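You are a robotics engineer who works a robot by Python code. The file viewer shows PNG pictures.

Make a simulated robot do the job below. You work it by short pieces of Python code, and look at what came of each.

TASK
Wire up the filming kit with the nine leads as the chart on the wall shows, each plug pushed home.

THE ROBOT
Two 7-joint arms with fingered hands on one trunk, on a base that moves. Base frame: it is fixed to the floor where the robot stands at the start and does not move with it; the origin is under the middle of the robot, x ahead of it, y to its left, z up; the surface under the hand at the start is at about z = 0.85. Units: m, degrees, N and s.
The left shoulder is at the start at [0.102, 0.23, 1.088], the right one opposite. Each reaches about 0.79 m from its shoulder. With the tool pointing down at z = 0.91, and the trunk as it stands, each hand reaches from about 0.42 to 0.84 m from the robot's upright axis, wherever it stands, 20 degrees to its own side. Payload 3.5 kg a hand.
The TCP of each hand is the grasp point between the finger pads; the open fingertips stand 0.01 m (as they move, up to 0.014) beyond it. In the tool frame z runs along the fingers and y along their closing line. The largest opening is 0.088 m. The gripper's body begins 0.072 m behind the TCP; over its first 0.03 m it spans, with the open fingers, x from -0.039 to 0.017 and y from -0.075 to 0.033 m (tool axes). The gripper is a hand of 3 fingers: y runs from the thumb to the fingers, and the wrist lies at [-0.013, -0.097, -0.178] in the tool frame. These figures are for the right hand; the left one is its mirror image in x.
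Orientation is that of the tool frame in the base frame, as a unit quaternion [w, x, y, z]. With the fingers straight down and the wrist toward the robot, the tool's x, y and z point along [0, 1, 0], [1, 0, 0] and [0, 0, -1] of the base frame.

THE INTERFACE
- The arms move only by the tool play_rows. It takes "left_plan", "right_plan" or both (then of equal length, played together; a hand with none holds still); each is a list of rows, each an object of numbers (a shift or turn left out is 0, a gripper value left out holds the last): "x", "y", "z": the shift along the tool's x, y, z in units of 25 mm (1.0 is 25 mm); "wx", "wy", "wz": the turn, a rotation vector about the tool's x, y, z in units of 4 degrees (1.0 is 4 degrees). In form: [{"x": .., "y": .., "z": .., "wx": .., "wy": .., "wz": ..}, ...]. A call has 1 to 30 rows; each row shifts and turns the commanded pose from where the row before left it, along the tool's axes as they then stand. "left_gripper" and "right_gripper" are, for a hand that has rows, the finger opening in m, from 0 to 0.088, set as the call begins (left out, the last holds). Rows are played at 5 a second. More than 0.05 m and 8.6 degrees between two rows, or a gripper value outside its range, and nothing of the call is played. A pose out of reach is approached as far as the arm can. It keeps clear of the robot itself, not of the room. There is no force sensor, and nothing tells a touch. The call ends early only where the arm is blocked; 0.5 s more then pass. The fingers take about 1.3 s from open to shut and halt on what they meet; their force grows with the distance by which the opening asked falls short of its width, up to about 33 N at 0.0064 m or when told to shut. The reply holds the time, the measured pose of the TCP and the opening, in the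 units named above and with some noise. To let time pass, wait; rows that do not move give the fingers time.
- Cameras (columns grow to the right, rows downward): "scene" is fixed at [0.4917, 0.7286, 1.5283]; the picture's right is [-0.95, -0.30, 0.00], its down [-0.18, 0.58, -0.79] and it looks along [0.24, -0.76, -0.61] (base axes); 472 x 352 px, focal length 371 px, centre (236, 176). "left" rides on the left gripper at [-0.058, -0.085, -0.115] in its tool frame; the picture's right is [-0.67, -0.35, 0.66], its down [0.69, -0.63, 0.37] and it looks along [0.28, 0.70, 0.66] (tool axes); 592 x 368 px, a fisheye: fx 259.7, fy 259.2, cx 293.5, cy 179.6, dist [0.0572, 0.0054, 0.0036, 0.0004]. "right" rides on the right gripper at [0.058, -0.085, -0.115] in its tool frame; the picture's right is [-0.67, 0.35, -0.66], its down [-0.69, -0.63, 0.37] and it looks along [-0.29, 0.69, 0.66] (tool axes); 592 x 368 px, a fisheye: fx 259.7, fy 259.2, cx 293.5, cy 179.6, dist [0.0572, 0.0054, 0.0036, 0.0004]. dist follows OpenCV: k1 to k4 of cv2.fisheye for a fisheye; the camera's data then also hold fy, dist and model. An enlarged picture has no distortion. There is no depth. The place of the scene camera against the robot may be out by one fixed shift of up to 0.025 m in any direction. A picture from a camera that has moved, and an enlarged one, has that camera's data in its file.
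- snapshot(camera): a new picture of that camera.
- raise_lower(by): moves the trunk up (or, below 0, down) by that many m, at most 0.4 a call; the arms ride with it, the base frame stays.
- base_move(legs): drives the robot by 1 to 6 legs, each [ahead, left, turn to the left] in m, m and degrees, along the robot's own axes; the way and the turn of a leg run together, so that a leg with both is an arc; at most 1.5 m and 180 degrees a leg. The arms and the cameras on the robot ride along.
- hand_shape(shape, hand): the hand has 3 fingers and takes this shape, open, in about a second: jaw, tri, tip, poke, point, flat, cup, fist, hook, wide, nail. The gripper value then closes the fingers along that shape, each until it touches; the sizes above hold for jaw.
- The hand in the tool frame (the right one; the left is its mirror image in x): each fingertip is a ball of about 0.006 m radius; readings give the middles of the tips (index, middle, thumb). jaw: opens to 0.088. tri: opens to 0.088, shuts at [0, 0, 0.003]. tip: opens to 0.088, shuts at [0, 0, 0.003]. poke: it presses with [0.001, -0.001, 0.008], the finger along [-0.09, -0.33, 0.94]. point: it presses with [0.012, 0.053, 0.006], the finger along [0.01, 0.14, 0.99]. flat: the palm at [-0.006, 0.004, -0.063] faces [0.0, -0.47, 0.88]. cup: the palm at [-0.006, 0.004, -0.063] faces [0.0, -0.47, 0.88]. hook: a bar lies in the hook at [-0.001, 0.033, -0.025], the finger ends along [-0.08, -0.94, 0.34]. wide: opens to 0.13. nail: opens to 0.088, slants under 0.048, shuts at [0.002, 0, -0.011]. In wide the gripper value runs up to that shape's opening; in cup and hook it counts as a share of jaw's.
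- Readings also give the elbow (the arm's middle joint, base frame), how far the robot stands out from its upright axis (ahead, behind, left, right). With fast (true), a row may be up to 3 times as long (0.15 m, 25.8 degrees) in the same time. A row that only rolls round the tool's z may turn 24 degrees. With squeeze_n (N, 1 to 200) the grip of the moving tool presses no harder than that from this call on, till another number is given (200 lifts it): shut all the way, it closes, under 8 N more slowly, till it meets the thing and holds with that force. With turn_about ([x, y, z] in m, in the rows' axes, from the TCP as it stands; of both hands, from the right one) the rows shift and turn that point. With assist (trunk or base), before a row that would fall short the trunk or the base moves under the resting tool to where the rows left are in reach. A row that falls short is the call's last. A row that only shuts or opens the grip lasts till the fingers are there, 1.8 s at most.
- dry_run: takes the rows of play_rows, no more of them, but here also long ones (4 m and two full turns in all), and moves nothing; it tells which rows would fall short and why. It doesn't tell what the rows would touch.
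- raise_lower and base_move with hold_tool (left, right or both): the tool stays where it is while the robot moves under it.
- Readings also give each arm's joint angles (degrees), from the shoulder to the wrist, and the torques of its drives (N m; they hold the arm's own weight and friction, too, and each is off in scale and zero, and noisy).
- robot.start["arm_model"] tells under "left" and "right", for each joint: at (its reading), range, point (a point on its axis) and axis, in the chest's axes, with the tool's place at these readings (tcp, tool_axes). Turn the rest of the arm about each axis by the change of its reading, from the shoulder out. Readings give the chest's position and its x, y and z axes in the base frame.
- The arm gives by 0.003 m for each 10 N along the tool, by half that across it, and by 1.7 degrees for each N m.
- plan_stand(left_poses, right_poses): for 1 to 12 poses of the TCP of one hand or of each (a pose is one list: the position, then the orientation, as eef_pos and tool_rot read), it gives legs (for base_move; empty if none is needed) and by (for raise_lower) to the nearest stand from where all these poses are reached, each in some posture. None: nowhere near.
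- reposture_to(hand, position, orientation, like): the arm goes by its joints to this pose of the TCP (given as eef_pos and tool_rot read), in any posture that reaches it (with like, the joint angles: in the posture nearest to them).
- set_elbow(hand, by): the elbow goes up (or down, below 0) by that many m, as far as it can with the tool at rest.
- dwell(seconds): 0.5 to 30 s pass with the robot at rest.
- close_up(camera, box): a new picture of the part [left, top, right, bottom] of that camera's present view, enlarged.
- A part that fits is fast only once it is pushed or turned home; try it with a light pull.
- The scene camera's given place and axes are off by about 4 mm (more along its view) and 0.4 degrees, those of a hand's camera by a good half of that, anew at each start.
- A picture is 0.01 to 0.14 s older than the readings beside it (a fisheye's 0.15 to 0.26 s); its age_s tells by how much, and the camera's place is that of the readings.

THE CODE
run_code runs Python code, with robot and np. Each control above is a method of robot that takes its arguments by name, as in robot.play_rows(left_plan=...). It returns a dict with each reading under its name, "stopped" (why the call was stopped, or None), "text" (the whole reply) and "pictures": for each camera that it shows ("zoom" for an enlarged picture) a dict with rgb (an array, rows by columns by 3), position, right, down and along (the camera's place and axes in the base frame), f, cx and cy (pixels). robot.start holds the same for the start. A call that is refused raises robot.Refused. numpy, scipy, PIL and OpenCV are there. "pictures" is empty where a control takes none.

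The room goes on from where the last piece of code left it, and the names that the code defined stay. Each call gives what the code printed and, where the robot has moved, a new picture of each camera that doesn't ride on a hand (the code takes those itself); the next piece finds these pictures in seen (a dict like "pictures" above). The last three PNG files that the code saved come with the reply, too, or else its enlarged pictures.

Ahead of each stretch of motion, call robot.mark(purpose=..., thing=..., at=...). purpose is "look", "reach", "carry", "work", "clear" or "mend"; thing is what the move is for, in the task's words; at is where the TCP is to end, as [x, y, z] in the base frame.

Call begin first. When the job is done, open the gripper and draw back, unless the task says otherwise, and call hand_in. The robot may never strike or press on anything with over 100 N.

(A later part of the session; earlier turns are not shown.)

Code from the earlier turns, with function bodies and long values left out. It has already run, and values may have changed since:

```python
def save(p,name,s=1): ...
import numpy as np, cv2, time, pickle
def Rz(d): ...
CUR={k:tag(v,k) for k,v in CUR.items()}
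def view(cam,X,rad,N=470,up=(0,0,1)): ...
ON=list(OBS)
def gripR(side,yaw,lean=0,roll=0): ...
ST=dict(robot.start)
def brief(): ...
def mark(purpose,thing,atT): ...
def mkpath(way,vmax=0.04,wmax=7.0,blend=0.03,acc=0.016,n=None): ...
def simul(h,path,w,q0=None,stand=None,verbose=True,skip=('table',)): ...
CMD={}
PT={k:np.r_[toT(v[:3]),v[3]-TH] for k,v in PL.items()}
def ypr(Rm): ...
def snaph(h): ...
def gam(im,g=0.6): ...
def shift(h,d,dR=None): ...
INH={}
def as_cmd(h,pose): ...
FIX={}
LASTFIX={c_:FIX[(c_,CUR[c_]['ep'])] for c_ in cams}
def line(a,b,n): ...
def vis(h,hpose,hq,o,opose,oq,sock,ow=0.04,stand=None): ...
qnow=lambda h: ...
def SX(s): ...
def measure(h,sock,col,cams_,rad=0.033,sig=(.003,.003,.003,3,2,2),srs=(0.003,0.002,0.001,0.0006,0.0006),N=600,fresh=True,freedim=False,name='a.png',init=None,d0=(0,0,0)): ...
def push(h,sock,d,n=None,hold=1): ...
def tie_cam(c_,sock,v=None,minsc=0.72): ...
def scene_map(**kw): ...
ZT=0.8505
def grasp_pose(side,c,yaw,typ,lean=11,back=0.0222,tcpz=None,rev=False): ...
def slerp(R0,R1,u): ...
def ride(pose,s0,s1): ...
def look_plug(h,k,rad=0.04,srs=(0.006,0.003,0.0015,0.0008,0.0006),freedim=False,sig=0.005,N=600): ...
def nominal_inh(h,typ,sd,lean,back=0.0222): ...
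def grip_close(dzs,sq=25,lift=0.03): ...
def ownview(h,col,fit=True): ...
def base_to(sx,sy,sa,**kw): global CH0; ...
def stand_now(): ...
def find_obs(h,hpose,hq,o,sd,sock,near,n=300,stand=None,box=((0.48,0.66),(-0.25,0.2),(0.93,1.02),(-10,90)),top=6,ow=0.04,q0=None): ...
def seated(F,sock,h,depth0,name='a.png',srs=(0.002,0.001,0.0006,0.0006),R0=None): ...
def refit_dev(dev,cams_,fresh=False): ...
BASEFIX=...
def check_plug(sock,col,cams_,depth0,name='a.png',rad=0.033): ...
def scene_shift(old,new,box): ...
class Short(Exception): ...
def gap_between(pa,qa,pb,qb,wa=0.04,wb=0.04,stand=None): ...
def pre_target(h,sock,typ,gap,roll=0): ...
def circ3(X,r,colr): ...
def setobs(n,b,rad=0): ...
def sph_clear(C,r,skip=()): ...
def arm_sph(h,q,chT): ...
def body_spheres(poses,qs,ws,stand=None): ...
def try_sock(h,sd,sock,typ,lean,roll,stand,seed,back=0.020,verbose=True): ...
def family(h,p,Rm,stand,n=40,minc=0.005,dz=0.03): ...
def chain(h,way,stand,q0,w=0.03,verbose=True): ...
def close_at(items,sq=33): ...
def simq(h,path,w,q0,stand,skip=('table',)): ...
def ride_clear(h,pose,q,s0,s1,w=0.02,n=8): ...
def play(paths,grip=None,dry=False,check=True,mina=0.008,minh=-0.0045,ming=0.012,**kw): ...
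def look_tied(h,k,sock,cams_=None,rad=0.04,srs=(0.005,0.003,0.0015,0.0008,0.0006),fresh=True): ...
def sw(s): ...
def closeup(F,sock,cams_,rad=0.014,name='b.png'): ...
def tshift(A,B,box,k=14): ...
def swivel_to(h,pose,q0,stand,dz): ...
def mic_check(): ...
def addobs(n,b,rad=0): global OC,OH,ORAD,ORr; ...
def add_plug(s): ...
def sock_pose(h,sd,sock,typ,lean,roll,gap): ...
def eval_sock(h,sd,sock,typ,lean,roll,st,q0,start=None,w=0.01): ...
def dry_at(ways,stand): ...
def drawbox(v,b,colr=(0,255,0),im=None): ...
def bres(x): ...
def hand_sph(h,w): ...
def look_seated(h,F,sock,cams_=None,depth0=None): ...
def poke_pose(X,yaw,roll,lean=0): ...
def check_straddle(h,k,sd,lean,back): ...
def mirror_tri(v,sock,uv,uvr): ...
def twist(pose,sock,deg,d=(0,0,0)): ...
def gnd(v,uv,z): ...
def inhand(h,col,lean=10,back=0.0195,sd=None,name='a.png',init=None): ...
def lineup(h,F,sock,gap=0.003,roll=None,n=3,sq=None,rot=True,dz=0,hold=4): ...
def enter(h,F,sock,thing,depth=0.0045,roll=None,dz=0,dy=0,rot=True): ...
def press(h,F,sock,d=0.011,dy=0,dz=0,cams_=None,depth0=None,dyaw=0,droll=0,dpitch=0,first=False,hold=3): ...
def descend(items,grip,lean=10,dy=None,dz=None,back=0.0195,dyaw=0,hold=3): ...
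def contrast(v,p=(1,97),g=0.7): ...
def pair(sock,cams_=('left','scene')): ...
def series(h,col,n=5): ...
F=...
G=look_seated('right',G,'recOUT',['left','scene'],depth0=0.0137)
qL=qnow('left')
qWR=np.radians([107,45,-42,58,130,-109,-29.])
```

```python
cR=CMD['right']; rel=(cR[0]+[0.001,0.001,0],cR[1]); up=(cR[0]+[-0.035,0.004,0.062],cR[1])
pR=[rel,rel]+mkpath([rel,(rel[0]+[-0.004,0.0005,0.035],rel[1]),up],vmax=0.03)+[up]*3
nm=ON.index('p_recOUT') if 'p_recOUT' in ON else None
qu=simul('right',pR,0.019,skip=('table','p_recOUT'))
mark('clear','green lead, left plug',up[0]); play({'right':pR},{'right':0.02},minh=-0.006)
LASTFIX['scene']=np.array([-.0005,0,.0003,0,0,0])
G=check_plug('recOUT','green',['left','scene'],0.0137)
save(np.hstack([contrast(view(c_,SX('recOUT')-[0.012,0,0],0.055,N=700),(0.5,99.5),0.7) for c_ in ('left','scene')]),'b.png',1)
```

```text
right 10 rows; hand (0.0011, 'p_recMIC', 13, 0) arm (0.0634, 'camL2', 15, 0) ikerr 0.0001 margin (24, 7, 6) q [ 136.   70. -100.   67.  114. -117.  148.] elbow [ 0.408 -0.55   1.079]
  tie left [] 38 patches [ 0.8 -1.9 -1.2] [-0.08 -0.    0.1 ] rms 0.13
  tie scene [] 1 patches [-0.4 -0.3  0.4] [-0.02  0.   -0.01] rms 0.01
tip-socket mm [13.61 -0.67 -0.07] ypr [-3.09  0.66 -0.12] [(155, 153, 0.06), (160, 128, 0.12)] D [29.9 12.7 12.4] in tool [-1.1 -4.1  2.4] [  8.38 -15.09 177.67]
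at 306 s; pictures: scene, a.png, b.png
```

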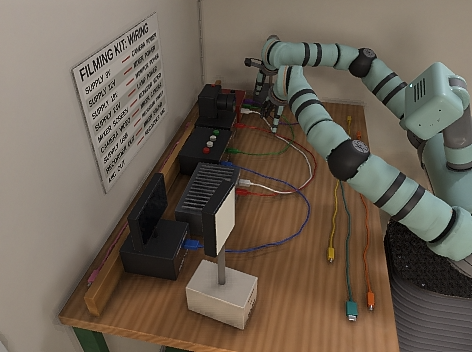

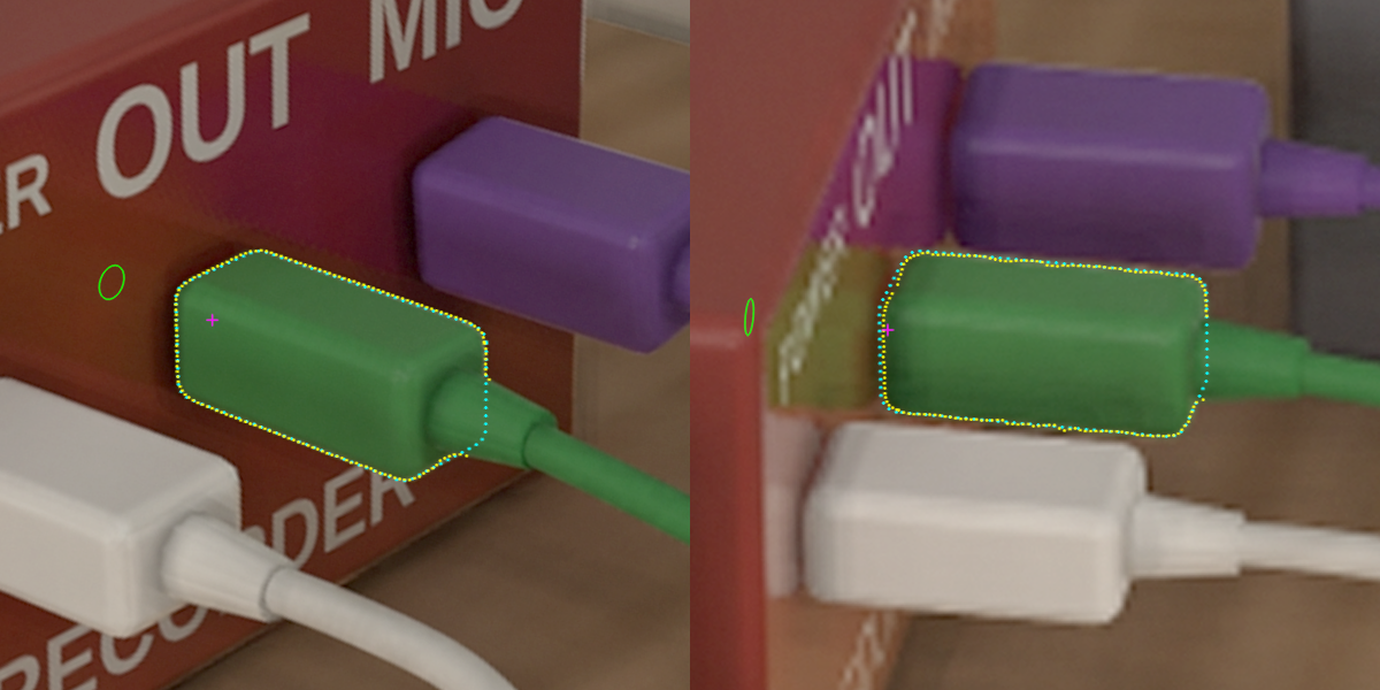

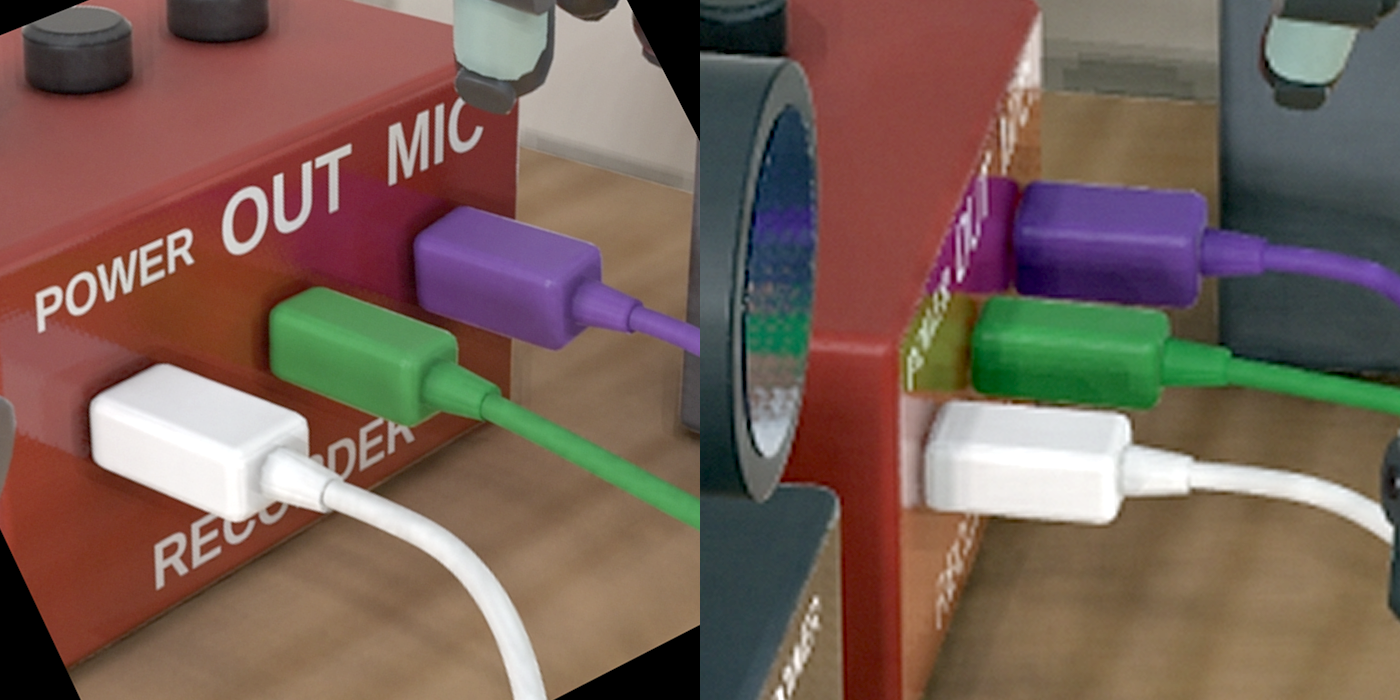

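```python
FIX[('scene',CUR['scene']['ep'])]=BASEFIX['scene'].copy()
m=scene_map(); save(m,'a.png',1)
s0=stand_now(); qL=qnow('left'); qR=qnow('right')
gL=grasp_pose('L',PT['tealL'],PT['tealL'][3],'hd',10,0.0208); gRr=grasp_pose('R',PT['tealR'],PT['tealR'][3],'hd',13,0.0195)
hL=(gL[0]+[0,0,0.055],gL[1]); hR=(gRr[0]+[0,0,0.055],gRr[1])
for s1 in [(-0.03,-0.125,0),(-0.05,-0.125,0),(-0.07,-0.125,0),(-0.05,-0.1,-5)]:
    pr=ride(CMD['right'],s0,s1); pl_=ride(CMD['left'],s0,s1)
    wR=[pr,(np.array([0.60,-0.49,0.98]),gripR('L',70,5)),(np.array([0.50,-0.46,0.95]),gripR('R',-80,10)),hR,gRr]; wL=[pl_,(np.array([0.54,-0.05,0.98]),gripR('L',50,10)),hL,gL]
    o=simq('right',mkpath(wR),0.037,qR,s1); print('==',s1,o[1:5],np.degrees(o[0]).round(0),o[5].round(3))
    o=simq('left',mkpath(wL),0.037,qL,s1); print('   ',o[1:5],np.degrees(o[0]).round(0),o[5].round(3))
    print(dry_at({'right':wR[1:],'left':wL[1:]},s1))
```

```text
== (-0.03, -0.125, 0) ((0.0788, 'micB', 13, 0), (0.049, 'wallR', 6, 19), np.float64(0.00013573104116495287), np.float64(0.40627042046783696)) [132. 115. -91. 144. 102. -95.  85.] [ 0.153 -0.641  1.031]
    ((0.1252, 'p_USB', 12, 5), (0.1223, 'table', 3, 0), np.float64(0.0013666381756476424), np.float64(0.0)) [ 170.  119. -128.  144.  102.  -98.   84.] [0.152 0.408 1.003]
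ok
== (-0.05, -0.125, 0) ((0.079, 'micB', 13, 0), (0.0519, 'wallR', 6, 19), np.float64(0.00013526134595445266), np.float64(4.234365124044532)) [130. 112. -90. 140. 101. -93.  84.] [ 0.149 -0.638  1.035]
    ((0.13, 'p_USB', 12, 5), (0.1295, 'table', 3, 0), np.float64(8.75683901395924e-05), np.float64(2.6126521371006524)) [ 140.  114. -100.  141.  101.  -90.   82.] [0.141 0.403 1.03 ]
ok
== (-0.07, -0.125, 0) ((0.0817, 'micB', 13, 0), (0.0555, 'wallR', 6, 19), np.float64(0.00013705549769224337), np.float64(8.18786213482419)) [128. 109. -90. 136.  99. -92.  83.] [ 0.145 -0.635  1.038]
    ((0.1347, 'p_USB', 12, 5), (0.1382, 'table', 15, 17), np.float64(7.876446771818872e-05), np.float64(6.484420698000587)) [138. 111. -99. 138. 100. -88.  81.] [0.137 0.399 1.036]
ok
== (-0.05, -0.1, -5) ((0.0577, 'micB', 0, 0), (0.0662, 'wallR', 6, 19), np.float64(0.0001310607015115346), np.float64(8.990057657603417)) [126. 106. -88. 135.  99. -89.  80.] [ 0.134 -0.624  1.04 ]
    ((0.1355, 'p_USB', 12, 6), (0.1129, 'table', 15, 17), np.float64(0.056280513143720595), np.float64(0.0)) [ 170.  123. -134.  144.  104. -107.   88.] [0.167 0.419 0.983]
ok
at 306 s; pictures: scene, a.png
```

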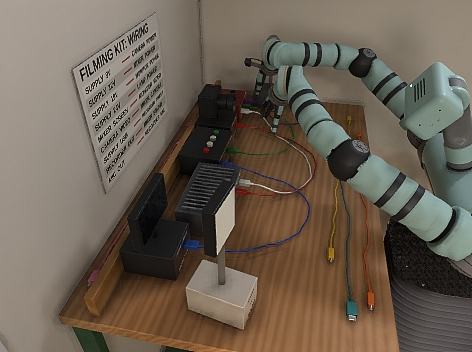

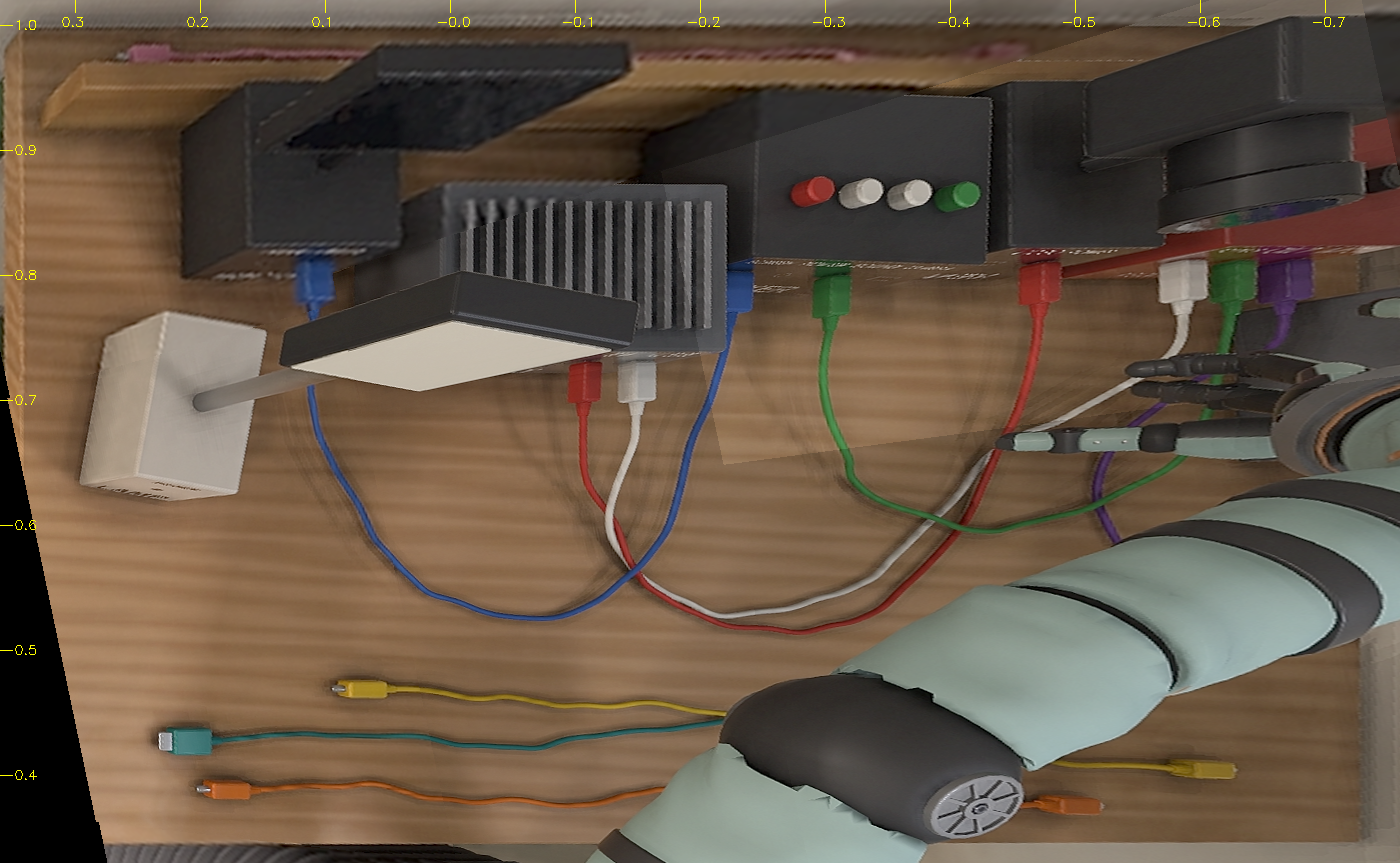

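```python
S3=(-0.095,-0.118,0)
print(ride_clear('right',CMD['right'],qR,s0,S3,0.02),ride_clear('left',CMD['left'],qL,s0,S3,0.08))
mark('reach','teal lead, both plugs',gL[0]); base_to(*S3); s1=stand_now()
wR=[CMD['right'],(np.array([0.53,-0.485,0.965]),gripR('L',48,2)),(hR[0]+[0.02,0,0.02],gripR('R',-100,10)),hR]; wL=[CMD['left'],(np.array([0.50,-0.03,0.975]),gripR('L',55,10)),(hL[0]+[0.01,-0.04,0.02],gripR('L',84,10)),hL]
pL=mkpath(wL); pR=mkpath(wR,n=len(pL)); pL=mkpath(wL,n=len(pR)); pL+=[hL]*3; pR+=[hR]*3
simul('right',pR,0.037); simul('left',pL,0.037)
if play({'right':pR,'left':pL},dry=True):
    play({'right':pR,'left':pL},{'right':0.037,'left':0.037}); brief()
    FL,i1=look_plug('left','tealL'); FR,i2=look_plug('right','tealR'); save(np.hstack([i1,i2]),'a.png',1.15)
```

```text
((0.0494, 'rec', 0), (0.1143, 'table', 1)) ((0.0816, 'camL', 15), (0.0984, 'table', 2))
stand [-0.091 -0.125 -0.17 ] stopped None
right 19 rows; hand (0.0862, 'micB', 1, 0) arm (0.063, 'wallR', 6, 15) ikerr 0.0001 margin (17, 4, 15) q [138. 104. -91. 127. 109. -99.  80.] elbow [ 0.141 -0.627  1.052]
left 19 rows; hand (0.1469, 'lampB', 15, 14) arm (0.1459, 'table', 4, 0) ikerr 0.0001 margin (15, 4, 15) q [144. 107. -97. 129. 110. -95.  78.] elbow [0.133 0.391 1.049]
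DRY ok
t 311.9 stand [-0.092 -0.125 -0.17 ] chest [0.019, -0.119, 0.9443]
  left [0.4279 0.2041 0.9155] w 0.0367 q [141.2, 107.0, -92.3, 128.5, 111.2, -95.8, 77.5] elbow [0.126 0.392 1.05 ]
  right [ 0.4343 -0.4547  0.917 ] w 0.0362 q [136.5, 104.8, -87.5, 127.0, 111.1, -100.6, 80.3] elbow [ 0.14  -0.625  1.048]
tealL [0.4283 0.2067 0.8553] [91.  0.  0.] [(169, 164, 0.09)] [29.8 20.5 11.7]
tealR [ 0.4337 -0.4596  0.8553] [-92.09   0.    -0.  ] [(132, 127, 0.09)] [29.8 20.5 11.7]
at 312 s; pictures: scene, a.png
```

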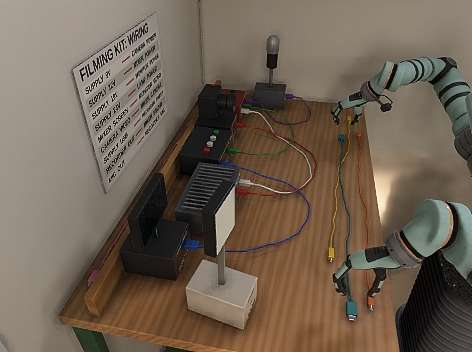

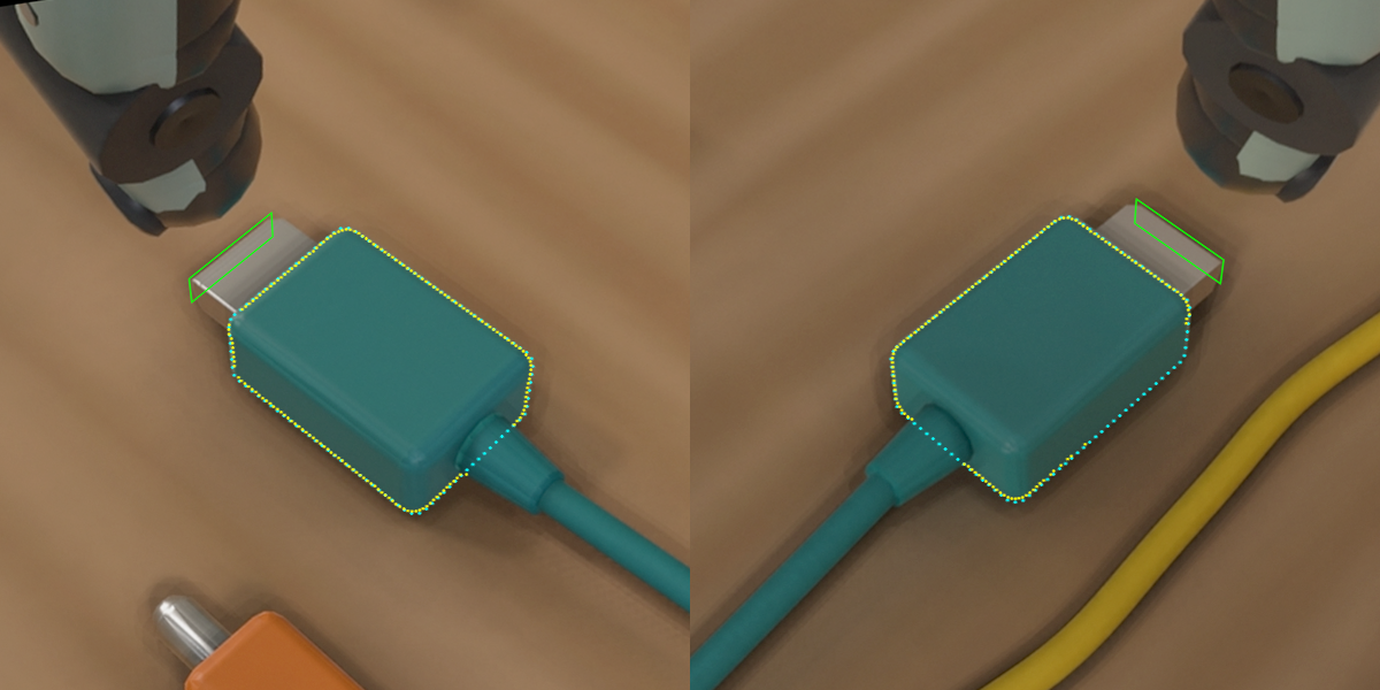

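```python
for uv in np.array([(1050,660),(1130,560),(1220,470),(1320,360)]):
    print(((gnd(FR['views'][0],((uv[0]-690)/1.15,uv[1]/1.15),ZT+0.0025)-FR['c'])@FR['R']*1000).round(1))
descend({'left':(FL,'L'),'right':(FR,'R')},{'left':0.034,'right':0.032},lean={'left':10,'right':12.5},dy={'left':0.002,'right':0.0065},back={'left':0.0205,'right':0.0193})
FL1,i1=check_straddle('left','tealL','L',10,0.0205); FR1,i2=check_straddle('right','tealR','R',12.5,0.0193); save(np.hstack([i1,i2]),'a.png',1.15)
```

```text
[-26.6 -26.7  -2.3]
[-12.  -24.7  -2.3]
[  3.5 -24.3  -2.3]
[ 23.2 -22.8  -2.3]
left d [ 0.0029 -0.0046 -0.0545]
right d [ 0.0056 -0.0001 -0.0557]
DRY ok
{'left': ([0.4317, 0.201, 0.8619], [-2.2, 0.5, 1.6]), 'right': ([0.4411, -0.4547, 0.8616], [-2.2, 0.2, -1.3])}
tealL [0.4281 0.2093 0.8553] [91.03  0.    0.  ] [(98, 95, 0.03)] [29.8 20.5 11.7]
[(97, 95, 0.03)] [0.4283 0.2094 0.8551] nominal [ 5.2 -0.6  5.5] in tool [ 7.2 -0.9  7.4] [  -0.22  -10.01 -179.92] [0.4293 0.201  0.8612]
tips in plug frame [[-12.9, -23.3, 2.0], [0.9, -23.4, 4.4], [-7.9, 21.6, 3.6]]
tealR [ 0.4355 -0.4599  0.8554] [-92.45   0.    -0.  ] [(100, 98, 0.03)] [29.8 20.5 11.7]
[(99, 98, 0.04)] [ 0.4355 -0.4599  0.8554] nominal [-3.9 -3.   5.5] in tool [-5.2 -6.2  7.6] [-179.81  -12.36  179.63] [ 0.442  -0.4534  0.8617]
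tips in plug frame [[-11.0, 27.7, 2.2], [2.7, 27.7, 5.2], [-6.1, -15.3, 3.8]]
at 314 s; pictures: scene, a.png
```

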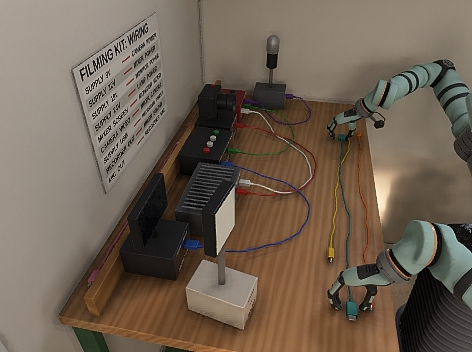

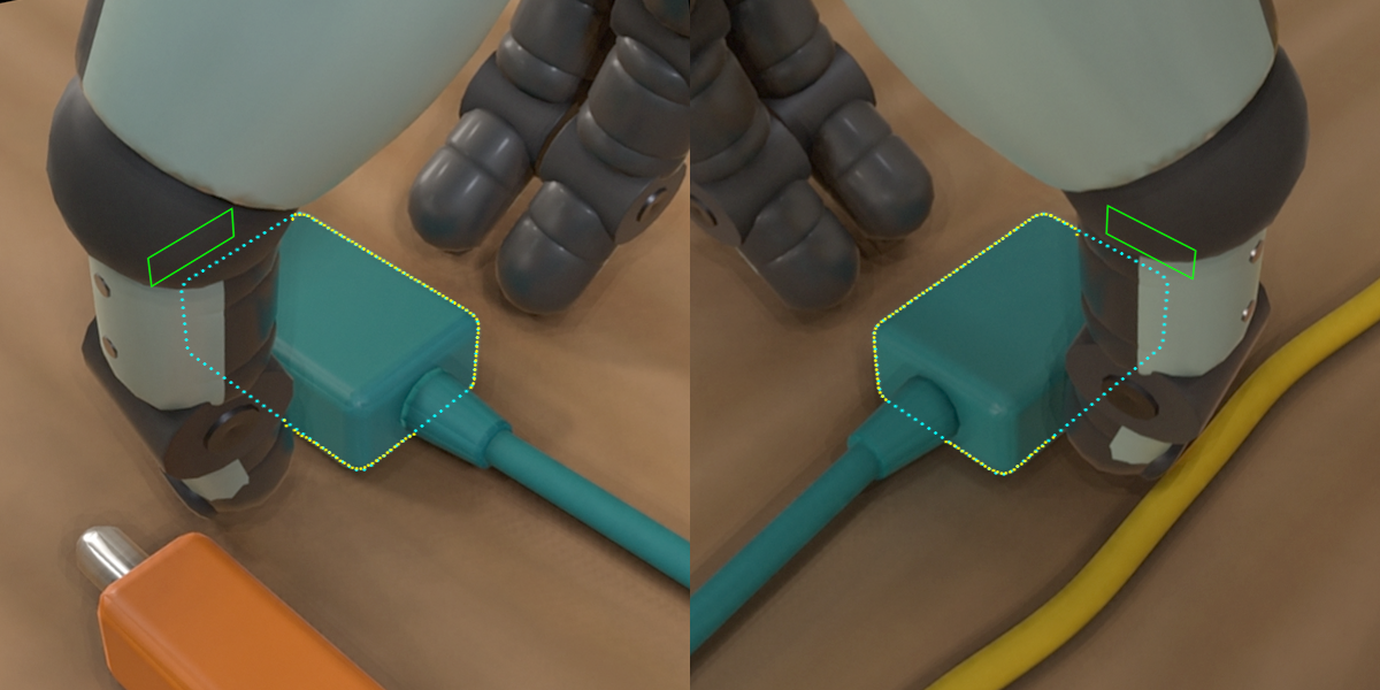

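```python
def nudge_close(items,sq):
    play({h:[shift(h,Rz(ypr(F_['R'])[0])@np.array(d,float))]*2 for h,(F_,d) in items.items()},check=False)
    close_at({h:(F_,[0,0,0]) for h,(F_,d) in items.items()},sq)
nudge_close({'left':(FL1,[0.0027,0.0003,-0.0014]),'right':(FR1,[0.0013,-0.0005,-0.0013])},18)
GL,i1=inhand('left','teal',10,0.0205); GR,i2=inhand('right','teal',12.5,0.0193); save(np.hstack([i1,i2]),'a.png',1.15); print(ST['left_fingertips'],ST['right_fingertips'])
```

```text
{'left': (0.0167, [0.4284, 0.2031, 0.8609]), 'right': (0.0124, [0.4412, -0.4555, 0.8626])}
left [(92, 90, 0.05)] nominal [ 5.2 -0.6  5.5] [  0. -10. 180.] in tool [4.2 1.  5.7] [   0.27  -10.97 -176.94] w 0.0167
right [(95, 89, 0.04)] nominal [-3.9 -3.   5.5] [180.  -12.5 180. ] in tool [-3.9 -3.1  7.3] [-179.54  -12.95  177.65] w 0.0124
[[-0.0058, 0.0135, 0.0037], [0.0085, 0.0141, 0.0032], [-0.0004, -0.0136, 0.0019]] [[0.0056, 0.0115, 0.0042], [-0.0104, 0.0115, 0.003], [-0.0003, -0.0166, 0.0026]]
at 316 s; pictures: scene, a.png
```

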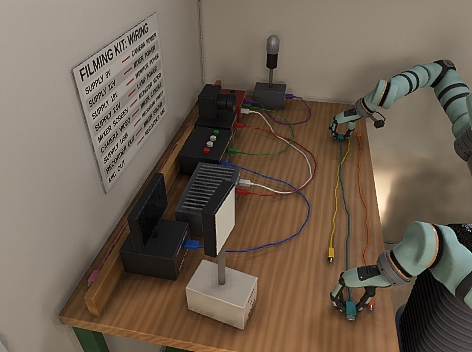

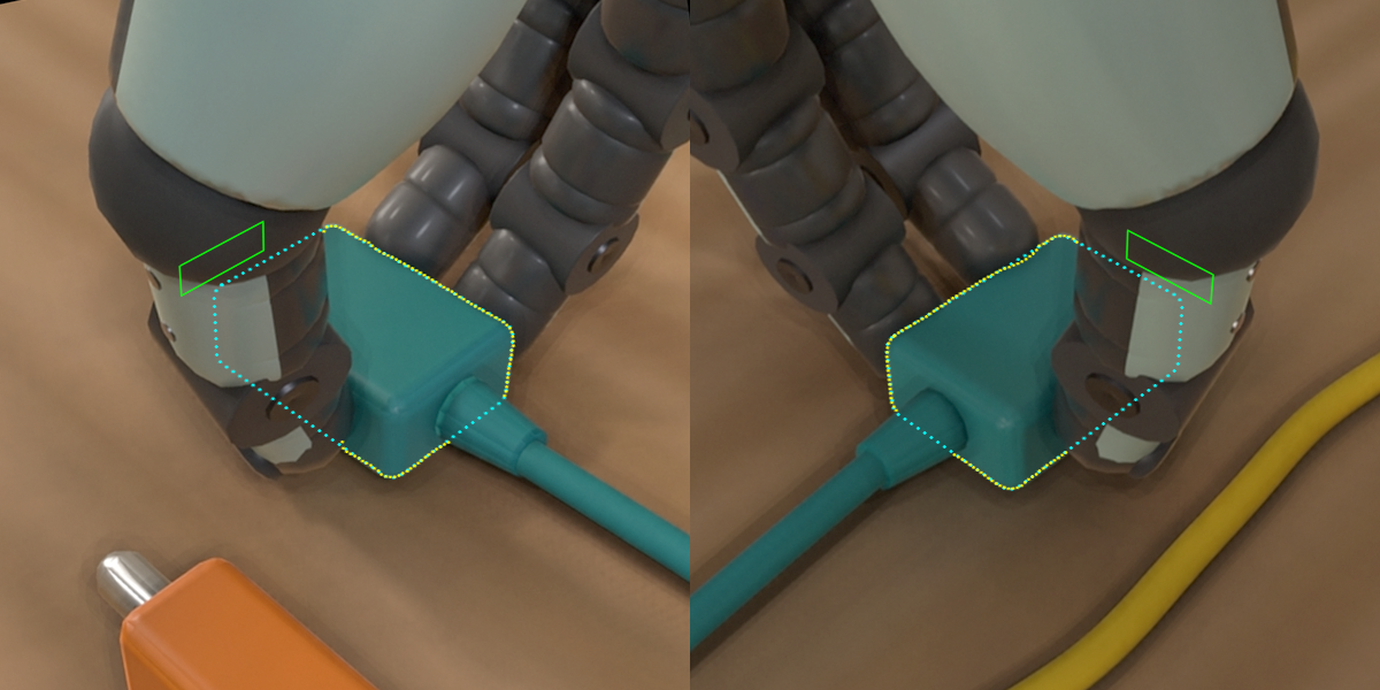

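```python
s0=stand_now(); S4=(0.058,-0.122,0); cL=CMD['left']; cR=CMD['right']
eL=(np.array([0.50,0.10,0.975]),gripR('L',55,10)); eR=(np.array([0.51,-0.40,0.975]),gripR('R',-55,12.5))
pL=mkpath([cL,(cL[0]+[0.003,-0.012,0.05],cL[1]),eL],vmax=0.03); pR=mkpath([cR,(cR[0]+[0.003,0.008,0.05],cR[1]),eR],vmax=0.03,n=len(pL))
pL=mkpath([cL,(cL[0]+[0.003,-0.012,0.05],cL[1]),eL],vmax=0.03,n=len(pR))
q1=simul('left',pL,0.017); q2=simul('right',pR,0.015)
print(ride_clear('left',eL,q1,s0,S4),ride_clear('right',eR,q2,s0,S4))
mark('carry','teal lead',[0.76,-0.37,0.895])
play({'left':pL,'right':pR}); brief()
GL,i1=inhand('left','teal',init=INH['left']); GR,i2=inhand('right','teal',init=INH['right']); save(np.hstack([i1,i2]),'a.png',1.0)
```

```text
left 9 rows; hand (0.1417, 'lampB', 15, 3) arm (0.1455, 'table', 15, 0) ikerr 0.0002 margin (12, 4, 0) q [138.  87. -85. 107. 122. -81.  38.] elbow [0.218 0.341 1.079]
right 9 rows; hand (0.2355, 'micB', 15, 0) arm (0.0612, 'wallR', 6, 0) ikerr 0.0001 margin (15, 4, 0) q [133.  92. -81. 103. 123. -82.  28.] elbow [ 0.197 -0.599  1.065]
((0.0692, 'lampP', 36), (0.0752, 'lampP', 15)) ((0.0897, 'camL', 15), (0.0914, 'wallR', 6))
t 318.6 stand [-0.093 -0.125 -0.17 ] chest [0.0177, -0.1194, 0.9471]
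  left [0.4986 0.1009 0.9757] w 0.0163 q [139.3, 87.5, -85.8, 107.0, 122.7, -81.4, 37.8] elbow [0.211 0.344 1.081]
  right [ 0.5081 -0.3999  0.9756] w 0.0136 q [132.6, 92.6, -79.8, 103.8, 123.0, -83.2, 28.4] elbow [ 0.194 -0.602  1.066]
left [(91, 91, 0.04)] nominal [4.2 1.  5.7] [   0.27  -10.97 -176.94] in tool [3.9 0.6 5.7] [  -0.54  -10.43 -176.23] w 0.0163
right [(84, 81, 0.05)] nominal [-3.9 -3.1  7.3] [-179.54  -12.95  177.65] in tool [-3.7 -3.9  6.6] [-178.08  -13.45  178.04] w 0.0136
at 319 s; pictures: scene, a.png
```

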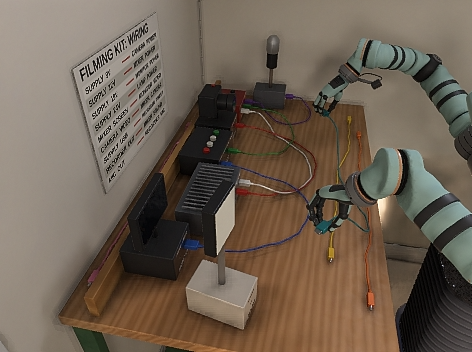

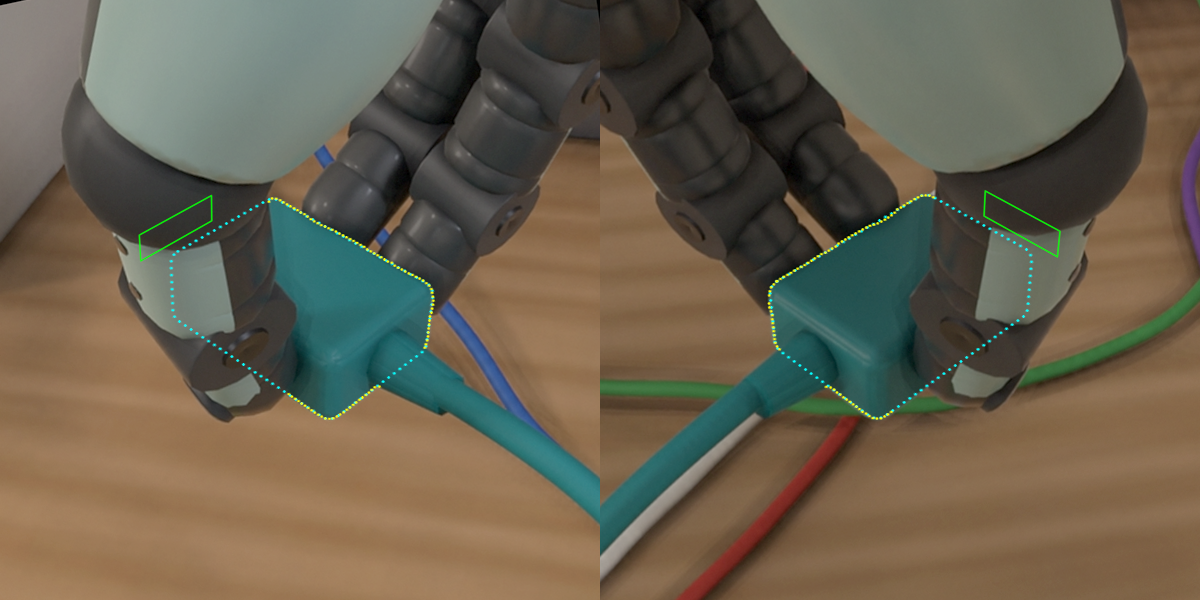

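```python
base_to(*S4); s1=stand_now(); qL=qnow('left'); qR=qnow('right')
pre=pre_target('right','camVIDEO','hd',0.008); cR=CMD['right']
pR=mkpath([cR,(pre[0]+[-0.045,0,0.02],pre[1]),pre],vmax=0.03); qa=simul('right',pR,0.015)
simul('right',line(pre,(pre[0]+[0.021,0,0],pre[1]),3),0.015,q0=qa,skip=('table','camB'))
out=find_obs('right',pre,qa,'left','L','camVIDEO',np.array([.70,-.2,.95]),n=900,stand=s1,box=((0.58,0.71),(-0.28,-0.12),(0.93,1.0),(0,60)),q0=qL,ow=0.017,top=8)
```

```text
stand [ 0.059 -0.133  0.03 ] stopped None
right 12 rows; hand (-0.0423, 'camL', 21, 10) arm (0.0302, 'camC', 15, 11) ikerr 0.0278 margin (0, 5, 10) q [ 119.   48.  -74.   22.  163. -108.  -58.] elbow [ 0.503 -0.442  1.006]
right 3 rows; hand (-0.0391, 'camL', 21, 0) arm (0.0231, 'camC', 15, 2) ikerr 0.0501 margin (0, 5, 0) q [ 120.   39.  -75.    4.  164. -115.  -61.] elbow [ 0.513 -0.397  1.004]
0.0052 [ 0.697 -0.207  0.953] 51 {'scene': [0.0018, 0.0082], 'other': [0.0307, 0.0374], 'px': [319.0, 79.0], 'dist': np.float64(0.31), 'graze': 43, 'elev': 32}
0.0052 [ 0.697 -0.192  0.947] 42 {'scene': [0.0018, 0.0082], 'other': [0.0307, 0.0374], 'px': [300.0, 84.0], 'dist': np.float64(0.33), 'graze': 41, 'elev': 29}
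0.0052 [ 0.706 -0.2    0.958] 23 {'scene': [0.0018, 0.0082], 'other': [0.0153, 0.0179], 'px': [283.0, 129.0], 'dist': np.float64(0.34), 'graze': 35, 'elev': 31}
0.0051 [ 0.693 -0.209  0.953] 48 {'scene': [0.0018, 0.0082], 'other': [0.0307, 0.0374], 'px': [310.0, 88.0], 'dist': np.float64(0.32), 'graze': 43, 'elev': 32}
0.0051 [ 0.71  -0.207  0.944] 36 {'scene': [0.0018, 0.0082], 'other': [0.0307, 0.0341], 'px': [295.0, 100.0], 'dist': np.float64(0.32), 'graze': 39, 'elev': 30}
0.0051 [ 0.708 -0.211  0.949] 54 {'scene': [0.0018, 0.0082], 'other': [0.0307, 0.0374], 'px': [329.0, 73.0], 'dist': np.float64(0.3), 'graze': 43, 'elev': 33}
0.0051 [ 0.695 -0.212  0.956] 30 {'scene': [0.0018, 0.0082], 'other': [0.0182, 0.0206], 'px': [286.0, 125.0], 'dist': np.float64(0.33), 'graze': 39, 'elev': 31}
0.0051 [ 0.688 -0.2    0.957] 20 {'scene': [0.0018, 0.0082], 'other': [0.0049, 0.0072], 'px': [270.0, 143.0], 'dist': np.float64(0.35), 'graze': 37, 'elev': 29}
at 321 s; pictures: scene
```

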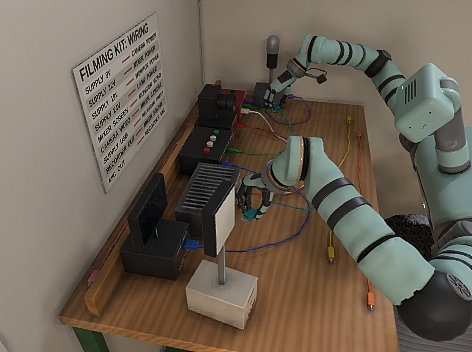

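```python
_as_cmd=as_cmd
def as_cmd(h,pose):
    snaph(h); return _as_cmd(h,pose)
pre=pre_target('right','camVIDEO','hd',0.008); print(pre[0])
pR=mkpath([cR,(pre[0]+[-0.045,0,0.02],pre[1]),pre],vmax=0.03); qa=simul('right',pR,0.015)
simul('right',line(pre,(pre[0]+[0.021,0,0],pre[1]),3),0.015,q0=qa,skip=('table','camB'))
out=find_obs('right',pre,qa,'left','L','camVIDEO',np.array([.70,-.2,.95]),n=900,stand=s1,box=((0.58,0.71),(-0.28,-0.12),(0.93,1.0),(0,60)),q0=qL,ow=0.017,top=8)
```

```text
[ 0.7576 -0.3698  0.8955]
right 12 rows; hand (0.0109, 'p_camPOWER', 25, 11) arm (0.0588, 'camL2', 15, 11) ikerr 0.0 margin (6, 5, 9) q [115.  67. -73.  59. 158. -94. -50.] elbow [ 0.458 -0.533  1.01 ]
right 3 rows; hand (0.0027, 'camL', 22, 2) arm (0.0477, 'camL2', 15, 2) ikerr 0.0 margin (4, 5, 2) q [116.  61. -73.  48. 160. -98. -52.] elbow [ 0.474 -0.508  1.009]
0.003 [ 0.701 -0.133  0.957] 12 {'scene': [0.0018, 0.0082], 'other': [0.0073, 0.0024], 'px': [259.0, 125.0], 'dist': np.float64(0.4), 'graze': 28, 'elev': 26}
0.0026 [ 0.677 -0.137  0.931] 12 {'scene': [0.0018, 0.0082], 'other': [0.0047, 0.002], 'px': [237.0, 131.0], 'dist': np.float64(0.4), 'graze': 32, 'elev': 22}
0.0024 [ 0.699 -0.129  0.965] 15 {'scene': [0.0018, 0.0082], 'other': [0.0069, 0.0019], 'px': [266.0, 119.0], 'dist': np.float64(0.4), 'graze': 29, 'elev': 26}
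0.0022 [ 0.709 -0.171  0.966] 8 {'scene': [0.0018, 0.0082], 'other': [0.0014, 0.0013], 'px': [268.0, 148.0], 'dist': np.float64(0.37), 'graze': 28, 'elev': 29}
0.0018 [ 0.689 -0.142  0.969] 10 {'scene': [0.0018, 0.0082], 'other': [0.0035, 0.0012], 'px': [260.0, 141.0], 'dist': np.float64(0.4), 'graze': 30, 'elev': 27}
0.0018 [ 0.671 -0.128  0.949] 13 {'scene': [0.0018, 0.0082], 'other': [0.0052, 0.0013], 'px': [246.0, 133.0], 'dist': np.float64(0.41), 'graze': 32, 'elev': 23}
0.0016 [ 0.597 -0.276  0.996] 52 {'scene': [0.0018, 0.0082], 'other': [0.0017, 0.0023], 'px': [286.0, 148.0], 'dist': np.float64(0.39), 'graze': 54, 'elev': 33}
0.0016 [ 0.706 -0.184  0.941] 11 {'scene': [0.0018, 0.0082], 'other': [0.0016, 0.0005], 'px': [256.0, 144.0], 'dist': np.float64(0.35), 'graze': 31, 'elev': 26}
at 321 s; pictures: none, as the robot has not moved
```

```python
obsL=(np.array([0.70,-0.155,0.957]),gripR('L',12,10))
pL=mkpath([CMD['left'],(np.array([0.67,-0.05,0.975]),gripR('L',30,10)),obsL],vmax=0.035); pR=mkpath([cR,(pre[0]+[-0.045,0,0.02],pre[1]),pre],vmax=0.03,n=len(pL)); ql=simul('left',pL,0.017)
print(vis('right',pre,qa,'left',obsL,ql,'camVIDEO',0.017),gap_between(obsL,ql,pre,qa,0.017,0.015,s1))
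pR+=[pre]*3
home=(pre[0]+[0.021,0,0],pre[1])
if play({'right':pR+line(pre,home,3),'left':pL},dry=True):
    play({'right':pR,'left':pL}); brief()
    LASTFIX['right']=BASEFIX['right'].copy(); LASTFIX['left']=BASEFIX['left'].copy()
    F=measure('right','camVIDEO','teal',['right','left','scene'])
```

```text
left 10 rows; hand (0.0325, 'supply', 24, 9) arm (0.082, 'lampP', 15, 0) ikerr 0.0002 margin (30, 5, 9) q [131.  45. -76.  72. 134. -76.  -2.] elbow [0.495 0.159 1.063]
{'scene': [0.0018, 0.0082], 'other': [0.0061, 0.0012], 'px': [261.0, 134.0], 'dist': np.float64(0.38), 'graze': 30, 'elev': 27} 0.149
DRY ok
t 324.6 stand [ 0.061 -0.134  0.03 ] chest [0.1721, -0.1121, 0.9464]
  left [ 0.7009 -0.155   0.9562] w 0.0162 q [131.2, 45.8, -75.3, 73.9, 133.2, -76.0, -1.0] elbow [0.489 0.165 1.065]
  right [ 0.7596 -0.3705  0.8938] w 0.0126 q [111.6, 66.8, -66.0, 59.9, 154.7, -96.3, -46.4] elbow [ 0.458 -0.537  1.002]
  tie right [] 16 patches [ 2.   1.6 -1.9] [-0.03 -0.06 -0.02] rms 0.15
  tie left [] 22 patches [ 4.1  0.6 -1.6] [-0.12 -0.05  0.06] rms 0.51
  NOT TIED scene
  sigma tip mm [0.09 0.15 0.12] deg [0.4 0.2 0.3] fix {'left': [4.1, 0.6, -1.5], 'right': [2.1, 1.6, -2.0], 'scene': [-0.9, 0.6, 1.4]}
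tip-socket mm [-6.43 -2.49 -1.52] ypr [ 1.18 -0.84  1.61] [(88, 65, 0.08), (74, 69, 0.05), (27, 23, 0.1)] D [29.8 20.5 11.7] in tool [-4.1 -4.9  5.4] [-179.25  -12.32 -179.92]
at 325 s; pictures: scene, a.png
```

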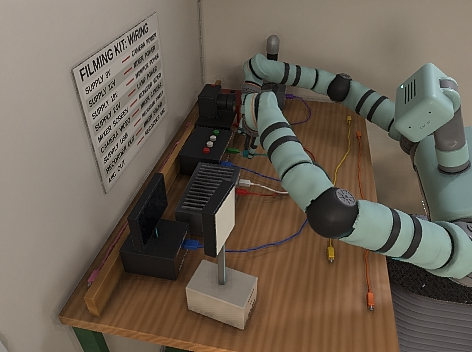

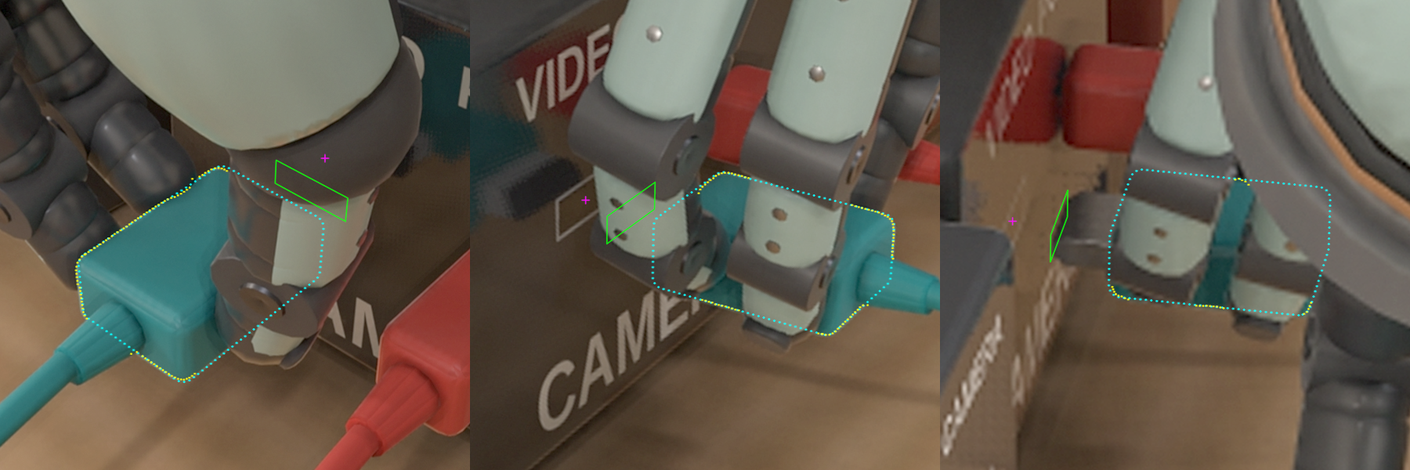

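```python
lineup('right',F,'camVIDEO',0.0025,n=2,hold=3)
F=measure('right','camVIDEO','teal',['right','left','scene']); print(ST['right_fingertips'])
ims=[view(c_,[0.785,-0.39,0.96],0.07,N=700) for c_ in ('scene','left')]; save(np.hstack([gam(v['rgb'],0.6) for v in ims if v is not None]),'b.png',1)
```

```text
w 0.0126
  tie right [] 16 patches [ 2.1  2.8 -2.8] [ 0.05 -0.08  0.02] rms 0.61
  tie left [] 14 patches [ 3.5  1.3 -0.2] [ 0.   -0.07  0.09] rms 0.23
  NOT TIED scene
  sigma tip mm [0.09 0.21 0.17] deg [0.5 0.3 0.4] fix {'left': [3.3, 1.6, 0.0], 'right': [2.2, 2.9, -2.9], 'scene': [-0.2, 0.3, 1.2]}
tip-socket mm [-2.95  0.59  1.56] ypr [0.7 0.2 0.5] [(88, 66, 0.1), (78, 76, 0.06), (28, 26, 0.08)] D [29.8 20.5 11.7] in tool [-4.  -5.   5.2] [-179.61  -12.76 -179.6 ]
[[0.0064, 0.0122, 0.0041], [-0.01, 0.0123, 0.0029], [0.0004, -0.0154, 0.0025]]
at 326 s; pictures: scene, a.png, b.png
```

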